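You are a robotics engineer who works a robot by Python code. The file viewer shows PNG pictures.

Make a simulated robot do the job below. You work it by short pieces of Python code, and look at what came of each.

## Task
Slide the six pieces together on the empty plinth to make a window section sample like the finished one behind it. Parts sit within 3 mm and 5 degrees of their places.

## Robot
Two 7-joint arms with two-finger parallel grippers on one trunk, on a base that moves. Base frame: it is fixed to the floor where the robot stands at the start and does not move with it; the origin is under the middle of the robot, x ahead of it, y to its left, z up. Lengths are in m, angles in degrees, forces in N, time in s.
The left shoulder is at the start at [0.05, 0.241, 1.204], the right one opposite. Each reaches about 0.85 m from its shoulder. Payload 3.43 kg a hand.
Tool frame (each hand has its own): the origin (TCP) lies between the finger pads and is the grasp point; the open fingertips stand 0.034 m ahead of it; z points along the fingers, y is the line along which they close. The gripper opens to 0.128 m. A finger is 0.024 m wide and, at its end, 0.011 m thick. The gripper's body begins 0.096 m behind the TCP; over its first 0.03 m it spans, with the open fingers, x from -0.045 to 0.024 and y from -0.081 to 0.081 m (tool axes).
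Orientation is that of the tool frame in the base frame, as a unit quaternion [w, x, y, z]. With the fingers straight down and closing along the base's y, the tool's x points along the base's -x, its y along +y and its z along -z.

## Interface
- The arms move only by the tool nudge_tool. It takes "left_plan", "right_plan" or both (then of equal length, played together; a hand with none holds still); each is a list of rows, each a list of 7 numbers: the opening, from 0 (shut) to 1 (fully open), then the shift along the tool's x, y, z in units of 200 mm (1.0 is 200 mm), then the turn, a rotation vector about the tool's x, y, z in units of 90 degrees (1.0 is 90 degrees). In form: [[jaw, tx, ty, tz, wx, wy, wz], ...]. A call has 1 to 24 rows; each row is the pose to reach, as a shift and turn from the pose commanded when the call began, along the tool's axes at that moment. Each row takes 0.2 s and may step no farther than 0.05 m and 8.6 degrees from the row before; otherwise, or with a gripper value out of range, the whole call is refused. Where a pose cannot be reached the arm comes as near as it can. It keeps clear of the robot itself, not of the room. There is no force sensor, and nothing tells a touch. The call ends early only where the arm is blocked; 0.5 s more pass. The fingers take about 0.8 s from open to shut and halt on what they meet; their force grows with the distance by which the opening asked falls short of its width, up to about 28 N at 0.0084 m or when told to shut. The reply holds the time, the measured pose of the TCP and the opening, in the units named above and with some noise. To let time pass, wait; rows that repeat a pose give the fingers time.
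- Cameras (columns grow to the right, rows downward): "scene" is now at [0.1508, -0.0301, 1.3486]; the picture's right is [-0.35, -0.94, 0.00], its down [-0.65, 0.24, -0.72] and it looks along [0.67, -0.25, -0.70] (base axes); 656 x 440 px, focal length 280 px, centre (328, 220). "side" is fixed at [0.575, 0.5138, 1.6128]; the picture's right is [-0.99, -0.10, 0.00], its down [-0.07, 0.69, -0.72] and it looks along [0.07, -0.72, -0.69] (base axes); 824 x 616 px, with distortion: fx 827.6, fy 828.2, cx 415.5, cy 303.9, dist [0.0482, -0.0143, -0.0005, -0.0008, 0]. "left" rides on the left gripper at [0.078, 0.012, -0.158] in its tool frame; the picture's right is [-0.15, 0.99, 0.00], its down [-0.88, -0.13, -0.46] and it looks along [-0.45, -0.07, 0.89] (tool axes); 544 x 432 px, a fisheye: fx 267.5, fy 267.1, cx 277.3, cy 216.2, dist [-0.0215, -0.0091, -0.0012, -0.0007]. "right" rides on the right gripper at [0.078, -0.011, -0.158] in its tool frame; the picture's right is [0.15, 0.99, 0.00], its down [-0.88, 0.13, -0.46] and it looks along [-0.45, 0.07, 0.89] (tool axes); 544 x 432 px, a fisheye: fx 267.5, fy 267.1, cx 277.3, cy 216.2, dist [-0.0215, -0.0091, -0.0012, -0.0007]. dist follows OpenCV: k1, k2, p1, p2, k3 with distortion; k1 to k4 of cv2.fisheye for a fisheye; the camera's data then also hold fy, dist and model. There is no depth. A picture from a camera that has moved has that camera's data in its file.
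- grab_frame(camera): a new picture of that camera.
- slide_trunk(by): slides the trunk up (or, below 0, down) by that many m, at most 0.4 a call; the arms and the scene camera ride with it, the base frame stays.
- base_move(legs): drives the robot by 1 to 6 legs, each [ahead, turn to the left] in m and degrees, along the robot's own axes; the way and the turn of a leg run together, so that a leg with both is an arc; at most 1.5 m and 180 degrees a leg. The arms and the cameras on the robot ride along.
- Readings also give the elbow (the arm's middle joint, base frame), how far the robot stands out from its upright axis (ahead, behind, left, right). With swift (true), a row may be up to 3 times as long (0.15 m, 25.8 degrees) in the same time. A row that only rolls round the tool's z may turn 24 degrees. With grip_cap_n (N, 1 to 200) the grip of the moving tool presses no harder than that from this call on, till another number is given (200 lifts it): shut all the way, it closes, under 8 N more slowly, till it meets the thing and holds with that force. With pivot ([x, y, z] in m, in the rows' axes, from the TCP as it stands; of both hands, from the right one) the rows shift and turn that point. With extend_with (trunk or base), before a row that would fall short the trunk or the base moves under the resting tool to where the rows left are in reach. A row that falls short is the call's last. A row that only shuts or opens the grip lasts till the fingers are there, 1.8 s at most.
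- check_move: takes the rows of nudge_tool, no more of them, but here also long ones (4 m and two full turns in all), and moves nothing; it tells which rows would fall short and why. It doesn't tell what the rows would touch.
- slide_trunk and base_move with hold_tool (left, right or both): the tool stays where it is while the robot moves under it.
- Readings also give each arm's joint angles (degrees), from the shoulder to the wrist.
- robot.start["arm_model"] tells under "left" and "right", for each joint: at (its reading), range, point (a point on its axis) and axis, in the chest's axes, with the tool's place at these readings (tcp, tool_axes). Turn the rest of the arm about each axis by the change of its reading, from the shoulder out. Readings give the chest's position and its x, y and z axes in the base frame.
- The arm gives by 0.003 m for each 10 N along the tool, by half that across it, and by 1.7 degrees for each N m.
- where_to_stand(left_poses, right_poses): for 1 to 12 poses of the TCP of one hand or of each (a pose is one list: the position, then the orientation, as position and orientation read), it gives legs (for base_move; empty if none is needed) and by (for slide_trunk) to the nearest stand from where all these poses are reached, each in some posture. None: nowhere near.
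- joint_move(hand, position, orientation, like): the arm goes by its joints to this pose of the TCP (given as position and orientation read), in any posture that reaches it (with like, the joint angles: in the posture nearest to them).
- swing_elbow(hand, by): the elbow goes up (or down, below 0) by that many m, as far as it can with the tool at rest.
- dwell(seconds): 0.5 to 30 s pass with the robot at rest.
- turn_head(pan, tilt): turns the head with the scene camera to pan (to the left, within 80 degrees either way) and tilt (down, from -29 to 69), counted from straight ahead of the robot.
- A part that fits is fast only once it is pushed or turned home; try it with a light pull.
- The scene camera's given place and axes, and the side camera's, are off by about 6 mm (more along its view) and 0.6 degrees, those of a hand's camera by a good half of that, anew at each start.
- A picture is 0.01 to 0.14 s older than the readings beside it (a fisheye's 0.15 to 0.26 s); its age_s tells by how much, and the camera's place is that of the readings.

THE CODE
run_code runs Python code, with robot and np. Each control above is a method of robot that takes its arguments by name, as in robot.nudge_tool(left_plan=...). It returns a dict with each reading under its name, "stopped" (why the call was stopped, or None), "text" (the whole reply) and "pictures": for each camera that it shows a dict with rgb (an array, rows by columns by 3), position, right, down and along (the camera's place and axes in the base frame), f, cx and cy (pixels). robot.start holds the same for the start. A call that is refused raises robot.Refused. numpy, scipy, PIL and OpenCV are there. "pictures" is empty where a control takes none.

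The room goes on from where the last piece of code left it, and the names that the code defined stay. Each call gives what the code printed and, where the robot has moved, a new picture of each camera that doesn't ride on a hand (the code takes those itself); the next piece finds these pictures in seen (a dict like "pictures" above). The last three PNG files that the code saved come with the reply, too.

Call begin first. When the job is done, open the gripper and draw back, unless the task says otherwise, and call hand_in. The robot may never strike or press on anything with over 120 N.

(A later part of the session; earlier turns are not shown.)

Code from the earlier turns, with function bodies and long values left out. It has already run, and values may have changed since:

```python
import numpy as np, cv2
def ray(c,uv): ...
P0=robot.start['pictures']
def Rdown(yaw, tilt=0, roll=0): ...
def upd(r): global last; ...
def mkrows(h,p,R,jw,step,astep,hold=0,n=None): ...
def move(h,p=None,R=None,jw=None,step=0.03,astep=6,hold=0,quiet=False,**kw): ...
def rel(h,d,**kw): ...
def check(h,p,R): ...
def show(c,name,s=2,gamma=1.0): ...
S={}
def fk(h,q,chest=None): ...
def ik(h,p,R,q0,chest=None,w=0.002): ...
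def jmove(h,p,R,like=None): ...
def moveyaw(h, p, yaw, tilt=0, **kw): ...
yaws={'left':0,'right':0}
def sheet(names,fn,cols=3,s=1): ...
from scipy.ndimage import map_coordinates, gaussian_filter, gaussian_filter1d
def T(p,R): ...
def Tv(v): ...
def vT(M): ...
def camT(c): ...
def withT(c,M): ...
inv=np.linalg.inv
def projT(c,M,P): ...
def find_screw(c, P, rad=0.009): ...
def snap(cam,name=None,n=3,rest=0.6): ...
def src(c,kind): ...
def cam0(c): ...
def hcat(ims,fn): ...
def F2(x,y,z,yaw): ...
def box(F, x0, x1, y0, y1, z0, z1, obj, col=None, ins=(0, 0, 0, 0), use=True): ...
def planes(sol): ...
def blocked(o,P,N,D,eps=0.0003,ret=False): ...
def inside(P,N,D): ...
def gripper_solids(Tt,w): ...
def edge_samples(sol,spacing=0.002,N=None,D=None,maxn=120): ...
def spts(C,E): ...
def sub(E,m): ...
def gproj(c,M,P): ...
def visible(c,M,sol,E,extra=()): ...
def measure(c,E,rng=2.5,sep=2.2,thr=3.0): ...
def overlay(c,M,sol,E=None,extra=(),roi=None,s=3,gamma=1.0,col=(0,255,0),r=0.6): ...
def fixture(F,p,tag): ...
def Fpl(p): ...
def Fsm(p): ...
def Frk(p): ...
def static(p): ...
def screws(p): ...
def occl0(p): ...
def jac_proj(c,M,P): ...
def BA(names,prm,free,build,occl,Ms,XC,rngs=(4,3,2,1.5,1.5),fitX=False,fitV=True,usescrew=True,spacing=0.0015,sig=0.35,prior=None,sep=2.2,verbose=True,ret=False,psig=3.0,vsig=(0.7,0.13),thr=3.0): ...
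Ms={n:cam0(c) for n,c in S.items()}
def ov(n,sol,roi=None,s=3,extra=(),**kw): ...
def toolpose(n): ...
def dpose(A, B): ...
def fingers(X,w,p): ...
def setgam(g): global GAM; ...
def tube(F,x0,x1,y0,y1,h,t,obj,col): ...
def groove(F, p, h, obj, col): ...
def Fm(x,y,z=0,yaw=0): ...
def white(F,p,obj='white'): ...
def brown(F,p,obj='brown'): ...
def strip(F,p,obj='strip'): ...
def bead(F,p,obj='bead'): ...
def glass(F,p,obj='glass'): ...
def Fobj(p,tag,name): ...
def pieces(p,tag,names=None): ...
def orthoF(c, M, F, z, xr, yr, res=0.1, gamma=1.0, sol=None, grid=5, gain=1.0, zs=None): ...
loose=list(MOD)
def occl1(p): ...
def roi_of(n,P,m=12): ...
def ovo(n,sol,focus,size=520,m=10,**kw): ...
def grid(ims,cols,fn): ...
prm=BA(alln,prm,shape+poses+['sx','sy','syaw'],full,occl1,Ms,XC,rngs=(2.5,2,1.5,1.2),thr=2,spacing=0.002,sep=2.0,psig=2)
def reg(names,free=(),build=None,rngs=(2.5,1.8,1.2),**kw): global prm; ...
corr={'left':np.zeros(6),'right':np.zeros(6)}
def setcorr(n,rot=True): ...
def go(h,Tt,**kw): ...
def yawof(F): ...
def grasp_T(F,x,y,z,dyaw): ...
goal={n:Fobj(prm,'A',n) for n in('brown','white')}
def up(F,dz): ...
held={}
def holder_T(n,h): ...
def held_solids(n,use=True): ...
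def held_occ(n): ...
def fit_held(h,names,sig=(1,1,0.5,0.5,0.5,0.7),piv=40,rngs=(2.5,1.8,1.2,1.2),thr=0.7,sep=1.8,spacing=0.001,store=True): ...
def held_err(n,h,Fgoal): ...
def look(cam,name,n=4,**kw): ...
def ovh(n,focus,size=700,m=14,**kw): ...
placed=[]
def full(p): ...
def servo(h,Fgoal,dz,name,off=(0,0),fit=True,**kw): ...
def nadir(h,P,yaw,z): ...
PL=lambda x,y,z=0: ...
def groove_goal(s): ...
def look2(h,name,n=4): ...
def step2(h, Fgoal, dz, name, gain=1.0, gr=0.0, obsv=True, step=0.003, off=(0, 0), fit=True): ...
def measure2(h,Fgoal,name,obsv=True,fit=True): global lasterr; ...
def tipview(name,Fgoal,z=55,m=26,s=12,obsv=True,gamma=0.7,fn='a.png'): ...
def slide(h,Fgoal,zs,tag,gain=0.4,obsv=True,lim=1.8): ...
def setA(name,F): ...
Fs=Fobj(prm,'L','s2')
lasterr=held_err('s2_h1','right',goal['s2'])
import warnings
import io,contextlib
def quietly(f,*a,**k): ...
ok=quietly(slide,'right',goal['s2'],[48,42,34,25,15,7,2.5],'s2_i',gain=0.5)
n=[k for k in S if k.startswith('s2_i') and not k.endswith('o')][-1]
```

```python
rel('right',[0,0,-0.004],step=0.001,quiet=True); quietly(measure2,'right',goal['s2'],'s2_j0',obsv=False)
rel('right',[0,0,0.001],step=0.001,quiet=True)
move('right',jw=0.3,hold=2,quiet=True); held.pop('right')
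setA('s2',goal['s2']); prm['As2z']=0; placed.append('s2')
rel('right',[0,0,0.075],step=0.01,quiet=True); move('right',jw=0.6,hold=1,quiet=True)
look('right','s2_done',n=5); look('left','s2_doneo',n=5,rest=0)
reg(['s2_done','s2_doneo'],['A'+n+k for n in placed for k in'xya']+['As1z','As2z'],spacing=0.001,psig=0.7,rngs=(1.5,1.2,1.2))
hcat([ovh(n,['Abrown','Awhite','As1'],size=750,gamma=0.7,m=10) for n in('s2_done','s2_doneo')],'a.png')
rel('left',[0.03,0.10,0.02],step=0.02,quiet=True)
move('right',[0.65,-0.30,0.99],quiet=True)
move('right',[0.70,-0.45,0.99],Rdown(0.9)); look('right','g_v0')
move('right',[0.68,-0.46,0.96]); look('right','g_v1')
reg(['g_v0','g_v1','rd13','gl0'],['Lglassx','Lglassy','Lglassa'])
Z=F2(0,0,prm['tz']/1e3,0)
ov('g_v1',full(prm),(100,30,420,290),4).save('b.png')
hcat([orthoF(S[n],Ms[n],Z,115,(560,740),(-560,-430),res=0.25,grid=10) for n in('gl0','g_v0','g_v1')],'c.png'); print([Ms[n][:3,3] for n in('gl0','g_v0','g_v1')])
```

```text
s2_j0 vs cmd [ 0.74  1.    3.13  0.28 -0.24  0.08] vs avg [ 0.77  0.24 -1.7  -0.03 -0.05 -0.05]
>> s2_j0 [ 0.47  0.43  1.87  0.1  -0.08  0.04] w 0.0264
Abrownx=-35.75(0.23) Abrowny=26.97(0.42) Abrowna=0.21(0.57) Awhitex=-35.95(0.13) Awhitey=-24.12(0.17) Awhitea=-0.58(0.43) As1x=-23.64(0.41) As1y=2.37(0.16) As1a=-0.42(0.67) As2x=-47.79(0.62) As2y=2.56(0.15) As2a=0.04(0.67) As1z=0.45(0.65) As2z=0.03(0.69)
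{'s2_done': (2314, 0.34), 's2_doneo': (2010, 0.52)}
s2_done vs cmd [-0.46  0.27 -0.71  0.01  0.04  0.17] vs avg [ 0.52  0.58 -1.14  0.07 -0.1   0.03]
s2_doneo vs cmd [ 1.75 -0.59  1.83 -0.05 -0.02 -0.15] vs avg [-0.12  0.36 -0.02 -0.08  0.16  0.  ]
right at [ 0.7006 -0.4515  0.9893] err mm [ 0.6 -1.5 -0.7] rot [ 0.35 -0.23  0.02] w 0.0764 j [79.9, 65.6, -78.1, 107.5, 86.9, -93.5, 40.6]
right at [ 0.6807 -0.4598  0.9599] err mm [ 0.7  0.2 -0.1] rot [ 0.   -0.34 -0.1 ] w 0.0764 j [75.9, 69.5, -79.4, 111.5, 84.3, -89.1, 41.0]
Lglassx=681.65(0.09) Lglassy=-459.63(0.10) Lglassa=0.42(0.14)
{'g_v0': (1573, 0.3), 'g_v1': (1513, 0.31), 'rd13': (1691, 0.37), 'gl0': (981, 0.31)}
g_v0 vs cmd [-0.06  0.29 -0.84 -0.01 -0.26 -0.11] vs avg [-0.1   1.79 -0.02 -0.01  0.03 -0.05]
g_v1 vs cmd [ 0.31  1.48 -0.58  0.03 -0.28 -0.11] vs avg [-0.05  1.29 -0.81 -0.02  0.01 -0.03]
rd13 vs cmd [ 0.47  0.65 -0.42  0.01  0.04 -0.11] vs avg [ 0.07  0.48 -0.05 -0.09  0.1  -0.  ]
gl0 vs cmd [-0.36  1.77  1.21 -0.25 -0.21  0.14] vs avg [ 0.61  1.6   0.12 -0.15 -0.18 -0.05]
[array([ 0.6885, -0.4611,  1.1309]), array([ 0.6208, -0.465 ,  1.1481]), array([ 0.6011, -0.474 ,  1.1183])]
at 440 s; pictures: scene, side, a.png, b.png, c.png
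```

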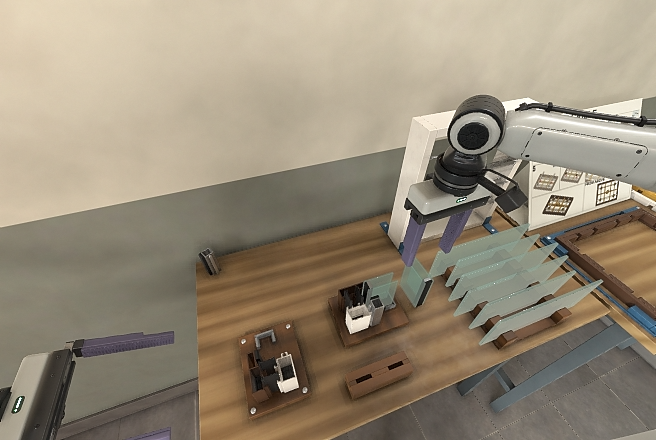

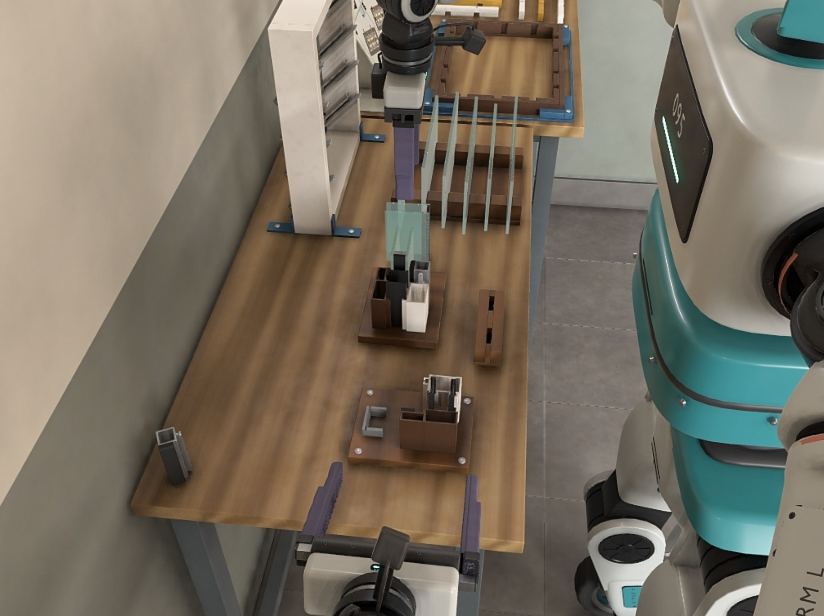

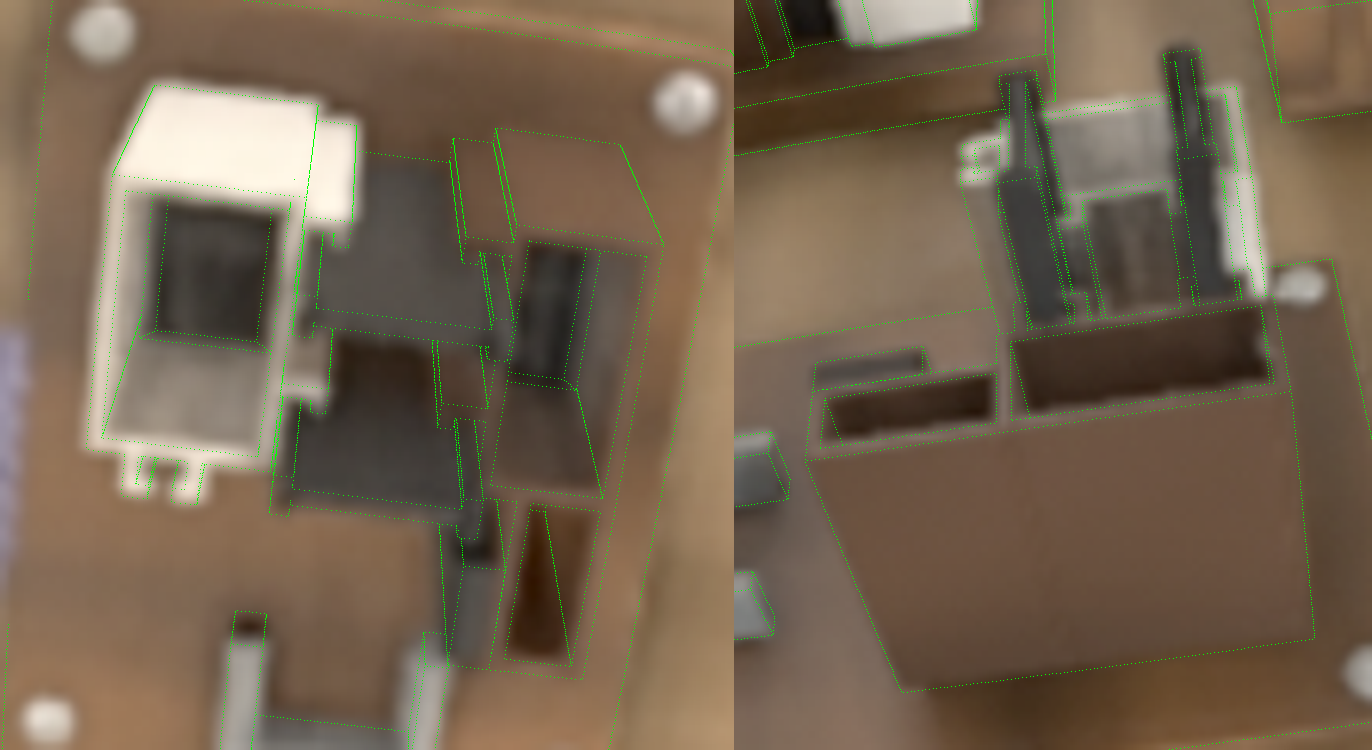

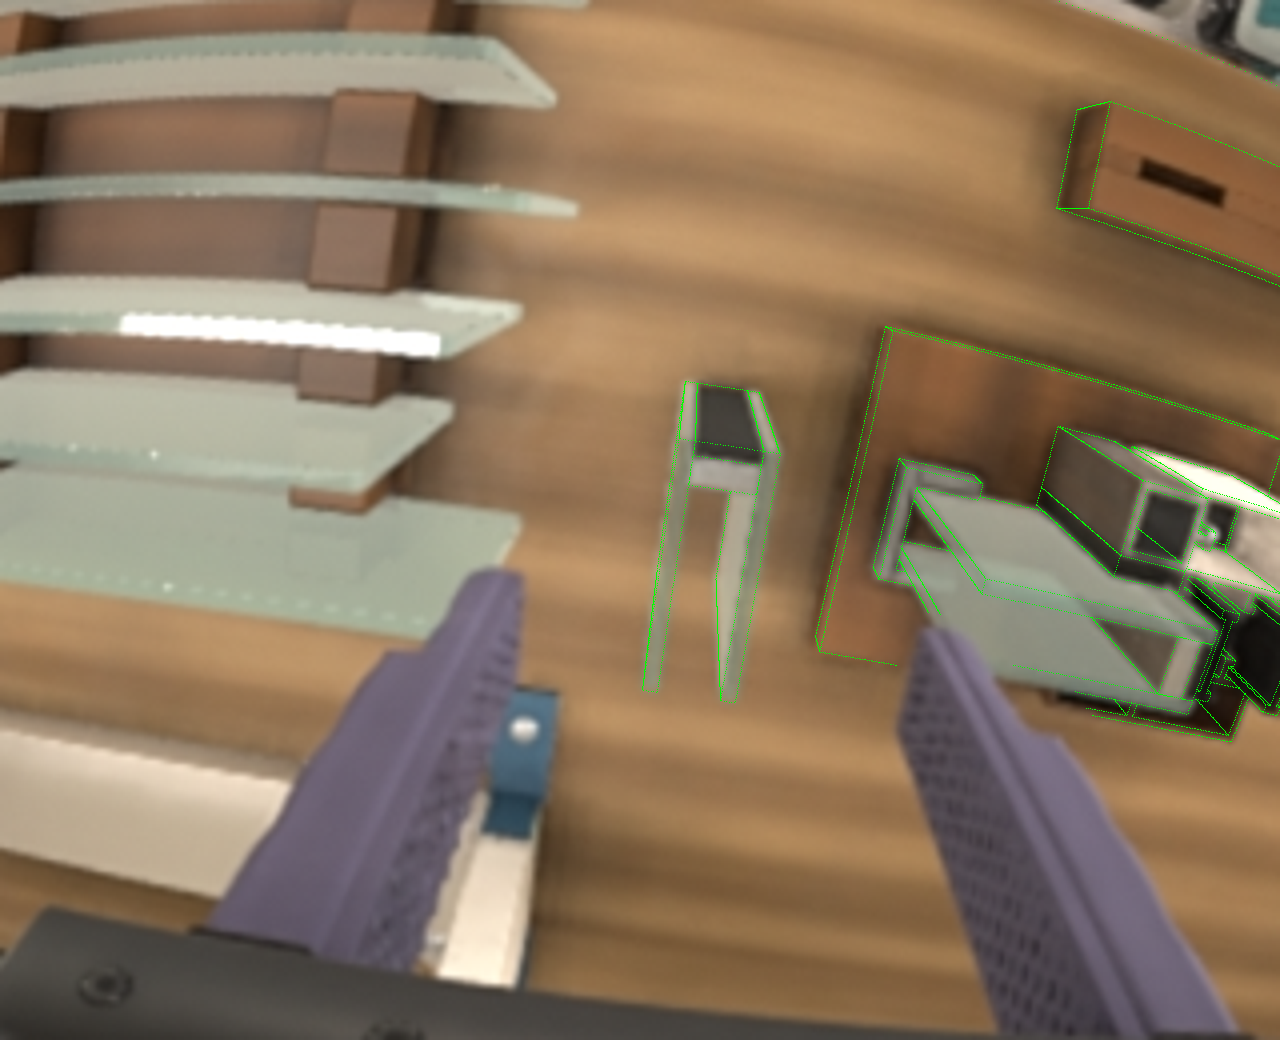

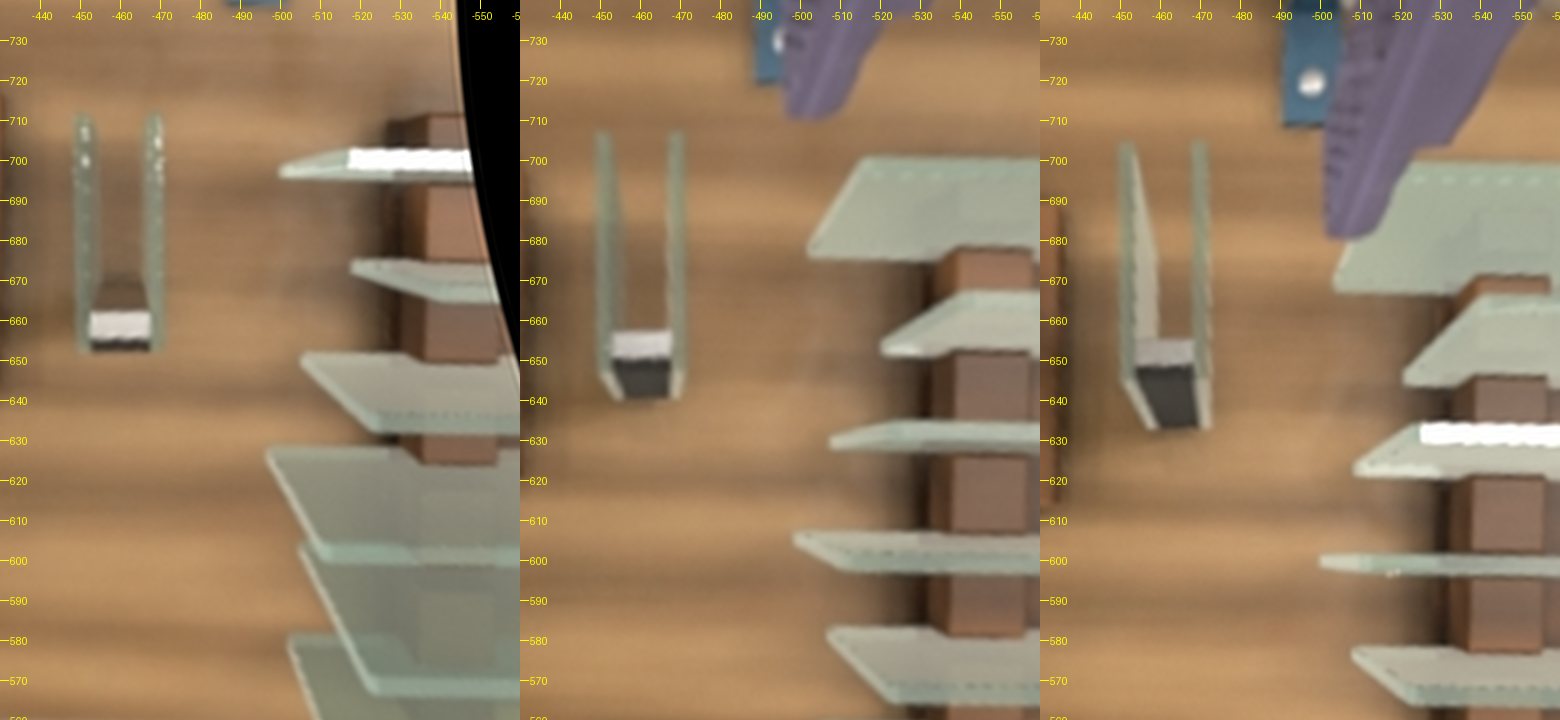

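```python
Fg=Fobj(prm,'L','glass'); Tg=grasp_T(Fg,-1,0,prm['qH']+4,0)
move('right',jw=0.31,hold=2)
corr['right']=np.array([0.3,1.0,-0.5,0,-0.25,-0.1])
go('right',up(Tg,42),step=0.012); look('right','g_p0'); reg(['g_p0'],verbose=False); e=dpose(toolpose('g_p0'),Tg); print(np.round(e,2))
corr['right']=0.5*corr['right']+0.5*dpose(toolpose('g_p0'),src(S['g_p0'],'cmd'))
assert abs(e[1])<3 and last['right_width']<0.042
go('right',Tg,step=0.008); look('right','g_p1'); reg(['g_p1'],verbose=False); print(np.round(dpose(toolpose('g_p1'),Tg),2))
ov('g_p1',full(prm),(180,100,380,300),5).save('a.png')
```

```text
right at [ 0.6812 -0.4607  0.9585] err mm [ 1.2 -0.7 -1.5] rot [ 0.23  0.   -0.1 ] w 0.0446 j [75.9, 69.4, -79.3, 111.0, 84.7, -89.3, 40.6]
right at [ 0.6811 -0.46    0.9217] err mm [0.8 0.6 0.6] rot [ 0.23 -0.02  0.4 ] w 0.0395 j [71.6, 68.5, -81.1, 109.5, 81.2, -84.5, 40.4]
g_p0 vs cmd [0.69 1.88 0.03 0.24 0.   0.26] vs avg [ 0.63  1.42 -0.37  0.    0.02 -0.03]
[ 0.39  0.88 42.53  0.24  0.25  0.36]
right at [ 0.6807 -0.4615  0.8794] err mm [ 0.6 -0.4  0.5] rot [ 0.12 -0.24  0.01] w 0.0395 j [68.7, 67.3, -85.2, 107.7, 77.4, -78.3, 41.2]
g_p1 vs cmd [ 0.55  2.14  0.15  0.18 -0.21 -0.  ] vs avg [ 0.52  1.56 -0.88  0.03  0.09 -0.08]
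[ 0.05  0.69  0.38  0.07 -0.08 -0.08]
at 447 s; pictures: scene, side, a.png
```

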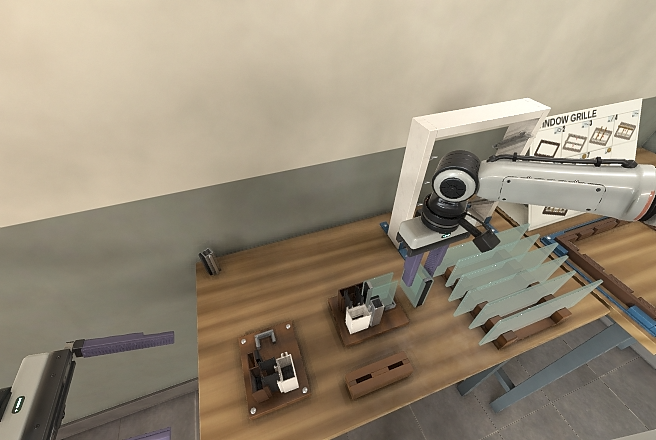

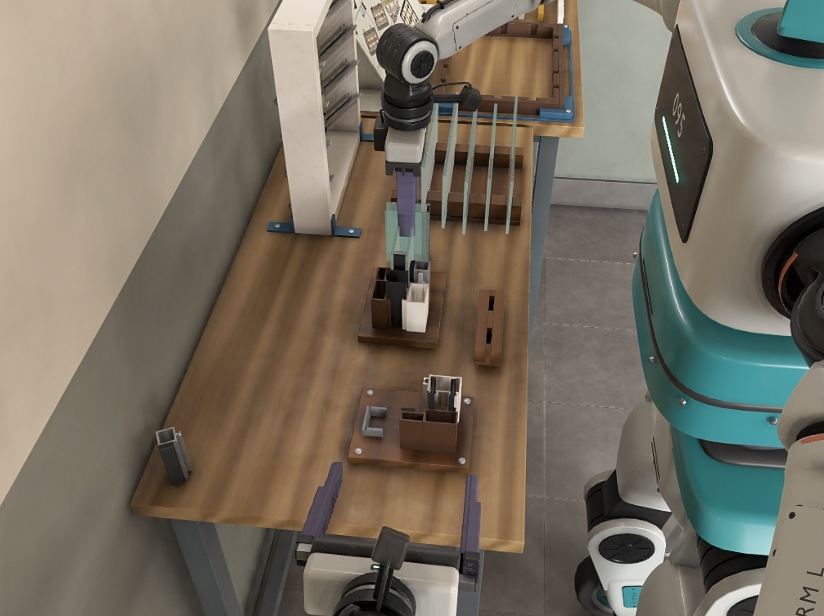

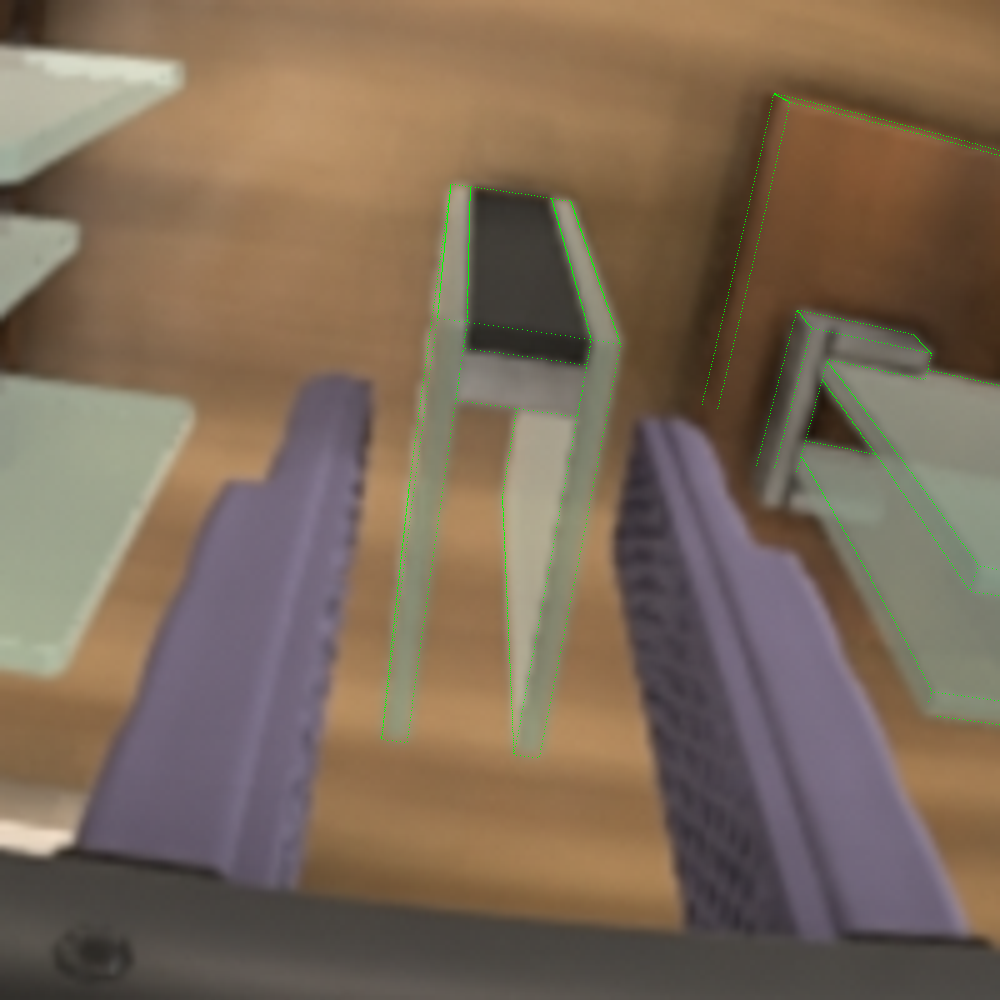

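```python
move('right',jw=0.0,hold=4,grip_cap_n=18); print('width',last['right_width'])
loose.remove('glass'); held['right']=('glass',inv(toolpose('g_p1'))@Fg)
rel('right',[0,0,0.02],step=0.005,quiet=True); look('right','g_up0'); rel('right',[0,0,0.13],step=0.02,quiet=True); look('right','g_up'); print(last['right_width'])
prm.update(Aglassx=20.7,Aglassy=3.7,Aglassa=0); goal['glass']=Fobj(prm,'A','glass')
corr['right']=np.array([0.4,0.3,-0.3,0,-0.1,0.15])
go('right',up(goal['glass'],136)@inv(held['right'][1]),step=0.02)
go('right',up(goal['glass'],95)@inv(held['right'][1]),step=0.01)
move('left',[0.655,0.04,0.885],step=0.02,quiet=True); move('left',[0.655,-0.02,0.88],step=0.015)
look2('right','g_h1')
fit_held('right',['g_h1','g_h1o'],sig=(0.7,0.7,0.7,0.5,0.7,1.0),piv=80,rngs=(2,1.5,1.2),sep=1.5)
lasterr=held_err('g_h1','right',goal['glass']); print(lasterr)
hcat([ovh(n,['Hglass','plinth'],size=850,gamma=0.8,m=10) for n in('g_h1','g_h1o')],'a.png')
```

```text
right at [ 0.6809 -0.4619  0.8797] err mm [ 0.8 -0.8  0.8] rot [ 0.12 -0.24  0.01] w 0.0236 j [68.7, 67.3, -85.1, 107.6, 77.5, -78.3, 41.1]
width 0.0236
0.0236
right at [ 0.6609 -0.1212  1.0302] err mm [0.1 1.  0.9] rot [ 0.28 -0.13 -0.06] w 0.0236 j [84.5, 13.4, -77.1, 100.5, 86.7, -102.1, 87.7]
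right at [ 0.6606 -0.1224  0.9891] err mm [-0.2 -0.2  0.8] rot [ 0.16 -0.13  0.06] w 0.0236 j [84.6, 14.6, -84.9, 101.0, 85.5, -94.4, 87.4]
left at [ 0.6556 -0.0211  0.8818] err mm [ 0.6 -1.1  1.8] rot [-0.01 -0.09 -0.12] w 0.128 j [53.7, 56.7, -92.0, 94.6, -23.0, 42.9, -112.5]
g_h1 vs cmd [-0.17  0.78 -0.46  0.05 -0.04 -0.01] vs avg [ 0.54  0.72 -1.36 -0.1   0.01 -0.08]
g_h1o vs cmd [ 0.45 -0.28  1.6  -0.02 -0.   -0.12] vs avg [ 0.03  1.09 -0.02 -0.01  0.09 -0.03]
held glass d [-0.18  0.67  0.99 -0.13  0.04 -0.03] sd [0.06 0.04 0.09 0.05 0.08 0.06] [('g_h1', 757, 0.15), ('g_h1o', 297, 0.42)]
[-0.929   1.0489 95.8366 -0.0763  0.1025 -0.1822]
at 462 s; pictures: scene, side, a.png
```

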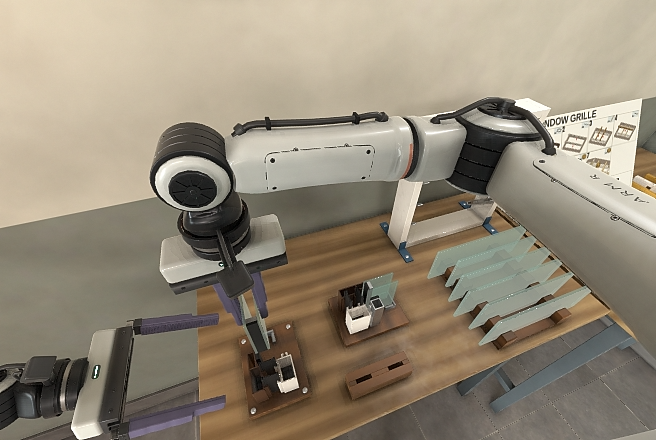

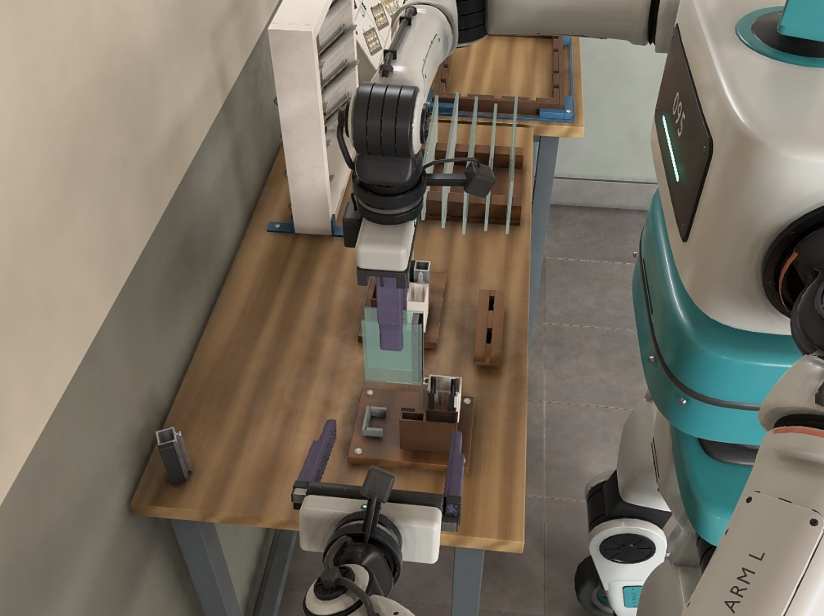

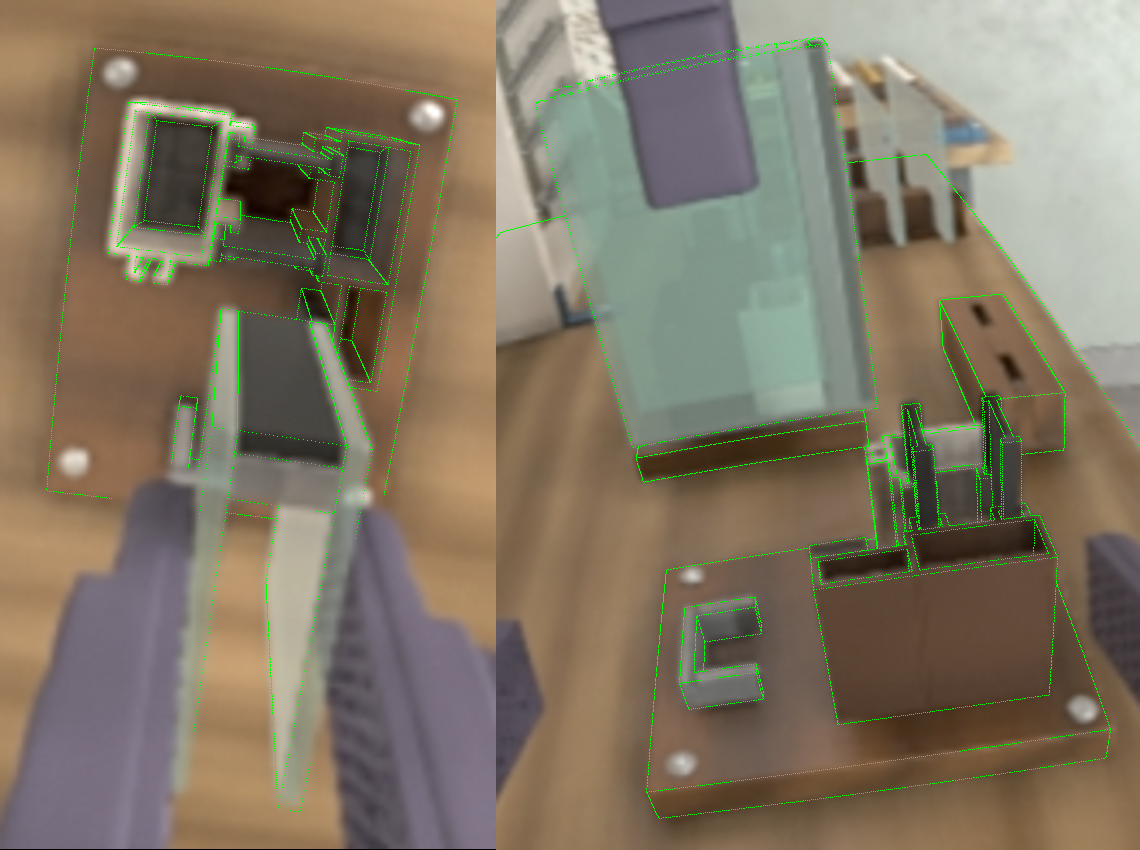

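```python
quietly(step2,'right',goal['glass'],72,'g_h2',gain=0.8,gr=0.5,step=0.006,off=(0,-0.6))
quietly(step2,'right',goal['glass'],60,'g_h3',gain=0.5,gr=0.3,step=0.004,off=(0,-0.6))
assert lasterr[1]<0.6
quietly(step2,'right',goal['glass'],48,'g_h4',gain=0.5,gr=0.3,step=0.003,off=(0,-0.5))
assert lasterr[2]<50
ok=quietly(slide,'right',goal['glass'],[32,20,15.5],'g_i',gain=0.5); print(ok)
hcat([ovh(n,['Hglass','plinth'],size=850,gamma=0.8,m=10) for n in('g_i2','g_i2o')],'a.png')
```

```text
g_h2 vs cmd [-0.02  0.92 -0.72  0.04  0.05 -0.1 ] vs avg [-0.04  0.11 -1.1  -0.12  0.1  -0.05]
>> g_h2 [-0.27 -0.17 72.12 -0.06  0.17 -0.19] w 0.0236
g_h3 vs cmd [ 0.31  0.67 -0.7   0.11  0.16 -0.16] vs avg [-0.3   0.21 -0.89 -0.03  0.16 -0.07]
>> g_h3 [-0.12 -0.52 60.    0.03  0.26 -0.16] w 0.0236
g_h4 vs cmd [ 0.07 -0.05 -0.6   0.09  0.2  -0.17] vs avg [ 0.39 -0.06 -0.64 -0.05  0.12 -0.02]
>> g_h4 [-0.34 -1.25 47.9  -0.    0.27 -0.12] w 0.0236
g_i0 vs cmd [-0.1   0.07 -0.06  0.1   0.34 -0.22] vs avg [ 0.32 -0.3  -0.56 -0.05  0.14 -0.03]
>> g_i0 [-0.65 -0.52 32.45 -0.    0.35 -0.15] w 0.0236
g_i1 vs cmd [ 0.8   0.32 -0.12 -0.01  0.09  0.06] vs avg [ 1.14 -0.41 -1.1  -0.02  0.09  0.04]
>> g_i1 [ 0.96 -0.18 19.98 -0.1   0.02  0.17] w 0.0236
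g_i2 vs cmd [ 0.79  0.5   0.03 -0.02  0.12  0.11] vs avg [ 0.93 -0.33 -1.01 -0.01  0.09  0.05]
>> g_i2 [ 0.4   0.07 15.56 -0.08  0.03  0.16] w 0.0236
True
at 473 s; pictures: scene, side, a.png
```

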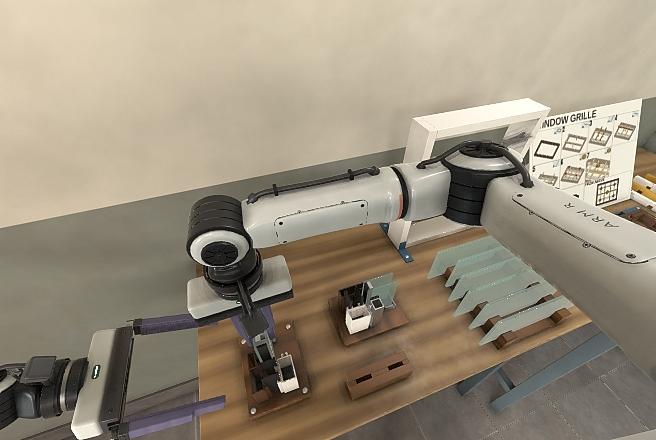

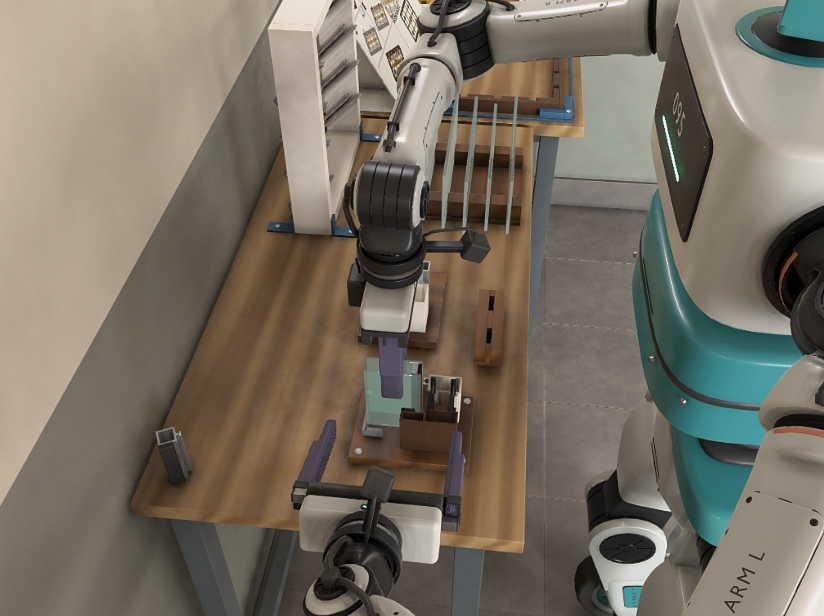

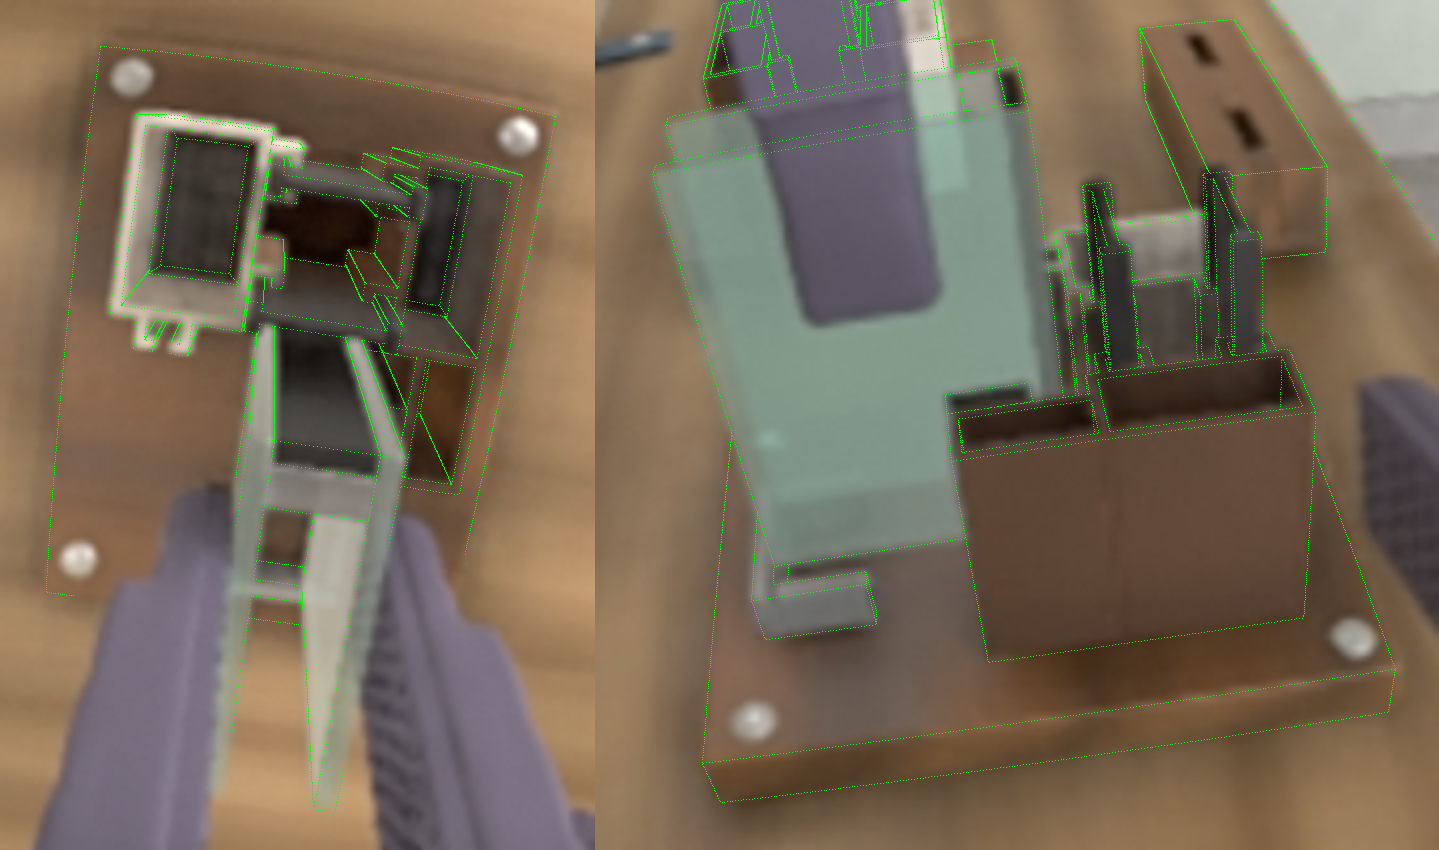

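```python
ok=quietly(slide,'right',goal['glass'],[11,6,2.5],'g_j',gain=0.4); print(ok)
assert ok
rel('right',[0,0,-0.0035],step=0.001,quiet=True); quietly(measure2,'right',goal['glass'],'g_k0',obsv=True)
assert lasterr[2]<2
rel('right',[0,0,0.001],step=0.001,quiet=True)
move('right',jw=0.3,hold=2,quiet=True); held.pop('right'); placed.append('glass'); prm['Aglassz']=0
rel('right',[0,0,0.065],step=0.01,quiet=True); move('right',jw=0.7,hold=1,quiet=True)
look('right','g_done',n=5); look('left','g_doneo',n=5,rest=0)
reg(['g_done','g_doneo'],['A'+n+k for n in placed for k in'xya']+['As1z','As2z','Aglassz'],spacing=0.001,psig=0.7,rngs=(1.5,1.2,1.2))
hcat([ovh(n,['Abrown','Awhite','As1','Aglass'],size=750,gamma=0.7,m=10) for n in('g_done','g_doneo')],'a.png')
```

```text
g_j0 vs cmd [ 0.29  0.57 -0.1  -0.03  0.13  0.15] vs avg [ 0.58  0.38 -0.2   0.07  0.15  0.08]
>> g_j0 [-0.26  0.09 10.9  -0.06 -0.01  0.14] w 0.0236
g_j1 vs cmd [ 0.66  0.45 -0.27 -0.02  0.18  0.18] vs avg [-0.24  0.85  0.31  0.08  0.2   0.03]
>> g_j1 [ 0.11 -0.07  5.94 -0.03  0.03  0.16] w 0.0236
g_j2 vs cmd [ 0.62  0.39 -0.08 -0.06  0.12  0.26] vs avg [ 1.08  0.27 -0.5  -0.01  0.12 -0.  ]
>> g_j2 [ 0.2  -0.11  2.62 -0.03 -0.05  0.16] w 0.0236
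True
g_k0 vs cmd [ 0.82  0.48  1.98 -0.09  0.31  0.26] vs avg [ 0.8  -0.07 -0.08  0.03  0.12  0.07]
>> g_k0 [ 0.01 -0.1   1.15 -0.08  0.15  0.18] w 0.0236
Abrownx=-35.83(0.17) Abrowny=27.02(0.35) Abrowna=0.46(0.51) Awhitex=-36.05(0.39) Awhitey=-23.76(0.12) Awhitea=-0.46(0.49) As1x=-23.85(0.33) As1y=2.60(0.37) As1a=-0.39(0.68) As2x=-47.47(0.31) As2y=2.82(0.33) As2a=0.10(0.69) Aglassx=20.90(0.13) Aglassy=3.95(0.10) Aglassa=-0.08(0.11) As1z=0.48(0.69) As2z=0.17(0.63) Aglassz=0.71(0.23)
{'g_done': (2686, 0.33), 'g_doneo': (1706, 0.43)}
g_done vs cmd [ 0.01  0.29 -0.06 -0.19  0.22  0.21] vs avg [ 0.08 -0.3  -1.38 -0.08  0.07  0.02]
g_doneo vs cmd [ 0.34  0.26  1.8   0.02 -0.04 -0.11] vs avg [-0.04  1.57  0.18  0.    0.09 -0.04]
at 484 s; pictures: scene, side, a.png
```

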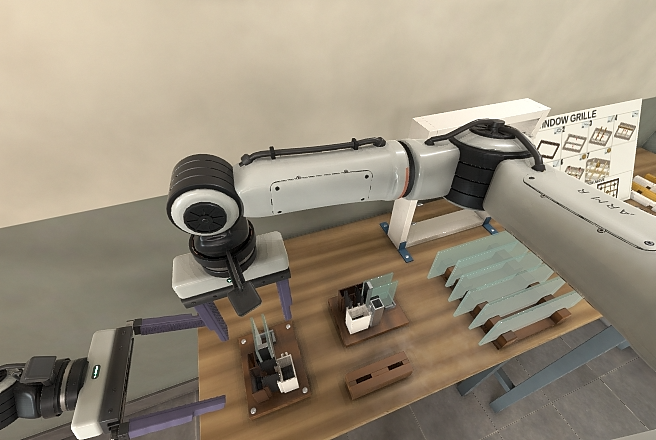

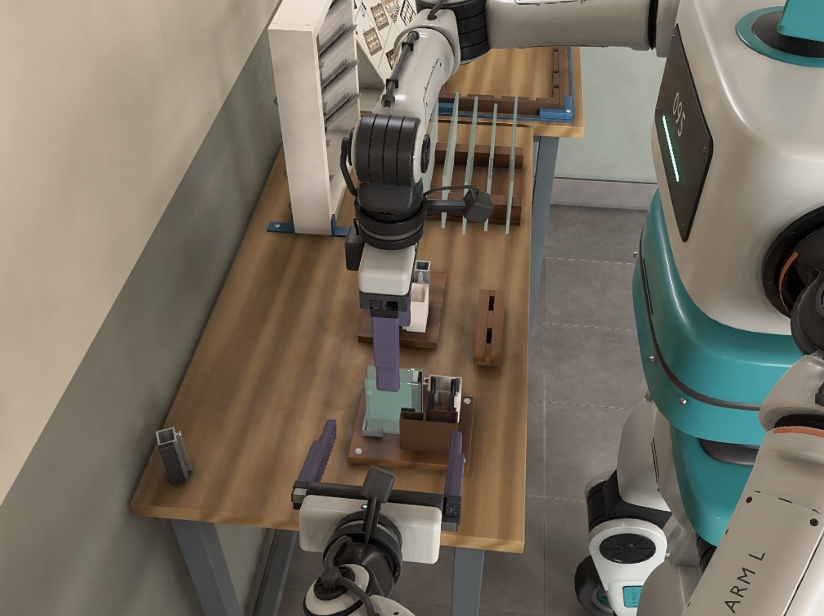

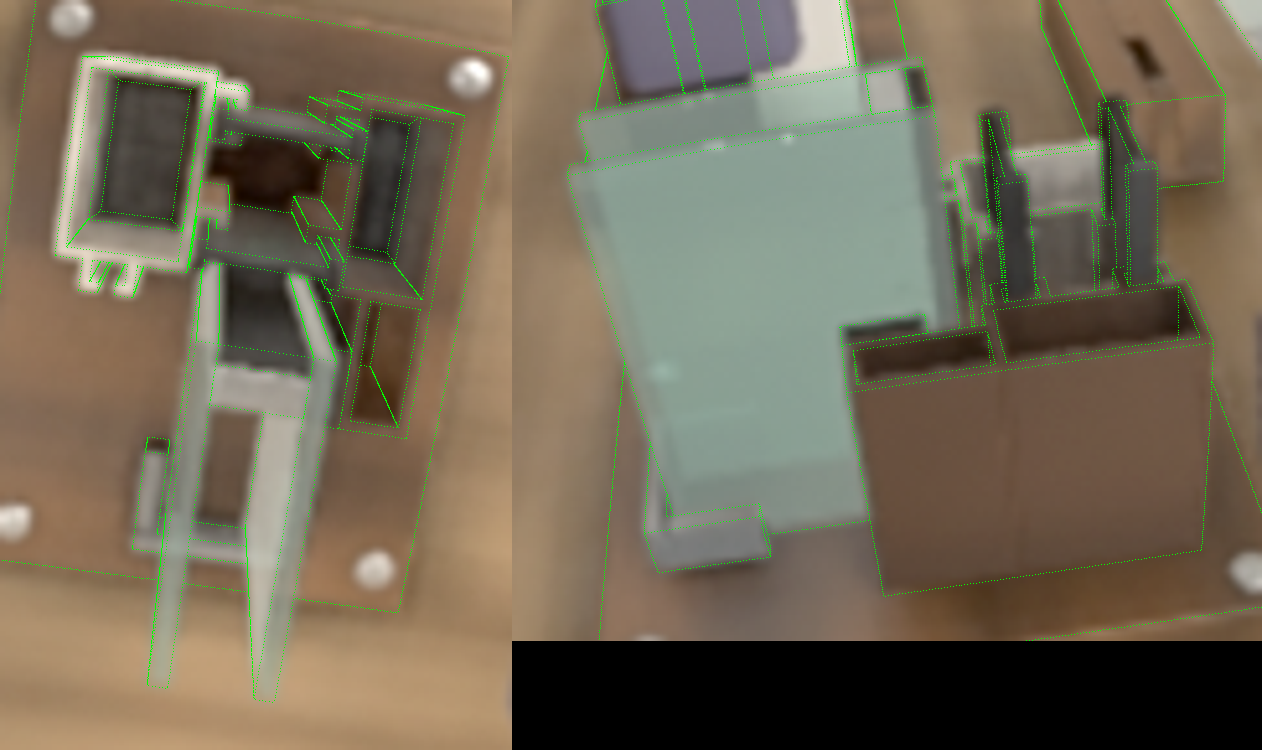

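```python
rel('right',[0,0,0.05],quiet=True); move('right',[0.58,-0.36,1.03],quiet=True)
rel('left',[0,0.08,0.03],step=0.02,quiet=True)
# wall: the paint line, seen from several cameras
def lineplane(c,uv):
    d=ray(c,uv); return d
def paint(c,cols,r0,r1):
    a=gaussian_filter(c['rgb'].astype(float).mean(2),1); out=[]
    for u in cols:
        g=np.abs(np.diff(a[r0:r1,u])); j=g.argmax(); out.append((u,r0+j+0.5))
    return np.array(out)
cs=P0['scene']; a=paint(cs,[130,180,230,280,330,370],80,150)
c2=dict(seen['scene']); b=paint(c2,[30,80,130,180],170,240)
sd_=P0['side']; g=gaussian_filter(sd_['rgb'].astype(float).mean(2),1); s_=np.array([(np.abs(np.diff(g[v,:260])).argmax()+0.5,v) for v in(100,200,300,400)])
print(a,b,s_)
for xw in(0.96,0.97,0.98,0.99,1.0):
    o=[]
    for c,uv in((cs,a),(c2,b),(sd_,s_)):
        d=ray(c,uv); t=(xw-c['position'][0])/d[:,0]; o.append((c['position']+d*t[:,None])[:,2].mean().round(3))
    print(xw,o)
Fz=F2(0,0,0,0)
hcat([orthoF(S[n],Ms[n],Fz,0,(850,1150),(0,400),res=0.8,grid=20) for n in('gr2','br3','ld8')],'a.png'); print([Ms[n][:3,3] for n in('gr2','br3','ld8')])
```

```text
[[130.  131.5]
 [180.  124.5]
 [230.  116.5]
 [280.  109.5]
 [330.  102.5]
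 [370.   96.5]] [[ 30.  221.5]
 [ 80.  211.5]
 [130.  201.5]
 [180.  195.5]] [[224.5 100. ]
 [169.5 200. ]
 [114.5 300. ]
 [ 58.5 400. ]]
0.96 [np.float64(1.01), np.float64(1.004), np.float64(0.999)]
0.97 [np.float64(1.006), np.float64(0.997), np.float64(0.983)]
0.98 [np.float64(1.002), np.float64(0.99), np.float64(0.968)]
0.99 [np.float64(0.997), np.float64(0.984), np.float64(0.952)]
1.0 [np.float64(0.993), np.float64(0.977), np.float64(0.936)]
[array([ 0.8759, -0.0435,  1.0864]), array([ 0.8317, -0.124 ,  1.1053]), array([ 0.5844, -0.1186,  1.0857])]
at 489 s; pictures: scene, side, a.png
```

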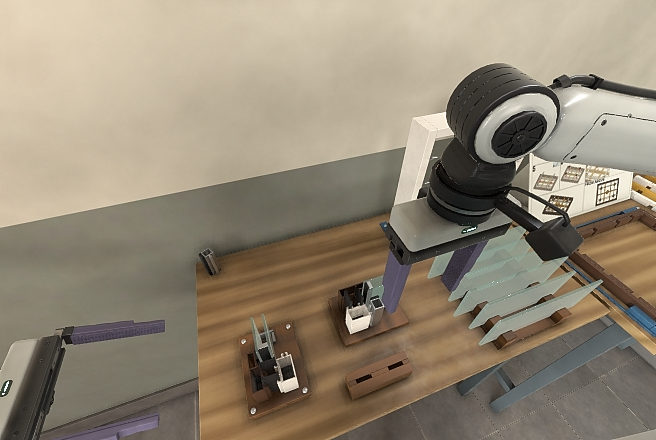

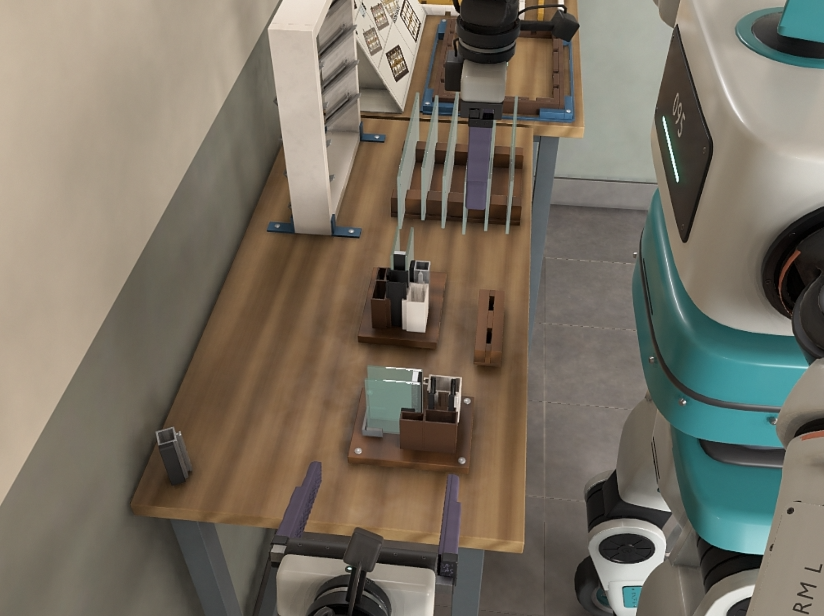

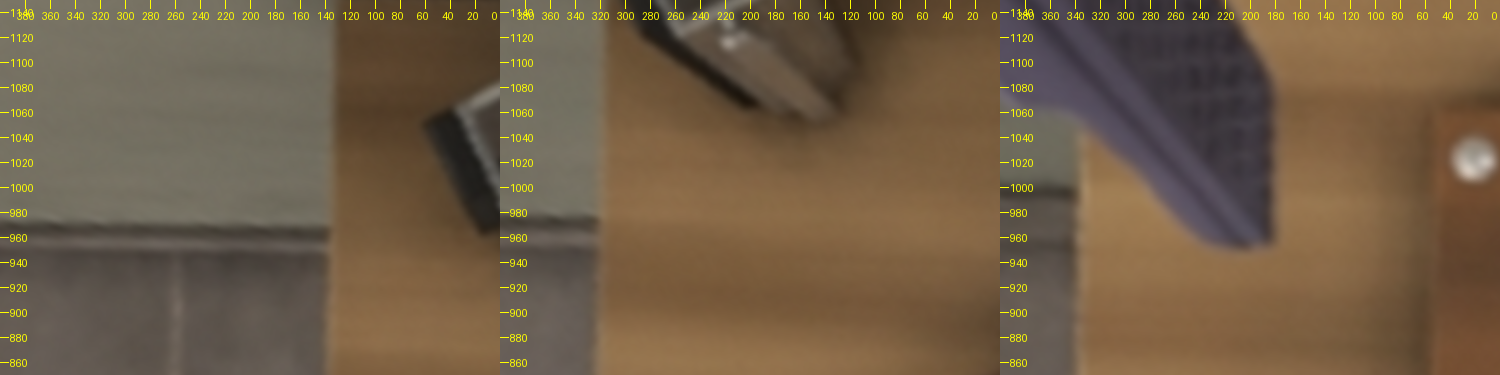

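```python
rel('left',[0.0,0.02,0.09],step=0.02,quiet=True)
move('left',[0.72,0.03,1.0],Rdown(60,0),step=0.025); yaws['left']=60
Rb=Rdown(27,35)
Pb=np.array([0.912,-0.040,0.84])
pre=Pb-Rb[:,2]*0.11; print(pre,check('left',pre+[0,0,0.03],Rb))
move('left',pre+[0,0,0.03],Rb,jw=0.6,step=0.02); look('left','d_v0',n=5)
pre=Pb-Rb[:,2]*0.075
move('left',pre,step=0.015); look('left','d_v1',n=5)
reg(['d_v0','d_v1'],verbose=False)
sol=full(prm)
hcat([ovo(n,sol,['Lbead'],gamma=0.7,size=560,m=10) for n in('d_v0','d_v1','s1_h1o')],'a.png'); show(S['d_v1'],'b.png')
```

```text
left at [0.7192 0.0296 1.0027] err mm [-0.8 -0.4  2.7] rot [ 0.11 -0.2   0.41] w 0.128 j [100.6, 36.4, -101.9, 102.2, -83.0, 82.7, -55.5]
[ 0.8558 -0.0686  0.9301] every row is in reach
left at [ 0.8581 -0.071   0.9616] err mm [ 2.3 -2.4  1.5] rot [ 0.12 -0.16  0.06] w 0.0779 j [97.3, 4.4, -114.1, 79.0, -113.5, 76.7, -71.6]
left at [ 0.8739 -0.0619  0.9031] err mm [ 0.2 -2.4  1.7] rot [ 0.18 -0.15 -0.15] w 0.0772 j [90.6, 2.5, -117.6, 71.5, -117.4, 71.1, -72.1]
d_v0 vs cmd [ 0.81 -1.06  1.45  0.33 -0.02 -0.04] vs avg [-0.87  0.73 -0.51  0.12  0.1   0.03]
d_v1 vs cmd [-1.35 -2.13  1.16  0.28 -0.07 -0.01] vs avg [-1.19 -0.01 -1.46  0.11  0.08  0.07]
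at 498 s; pictures: scene, side, a.png, b.png
```

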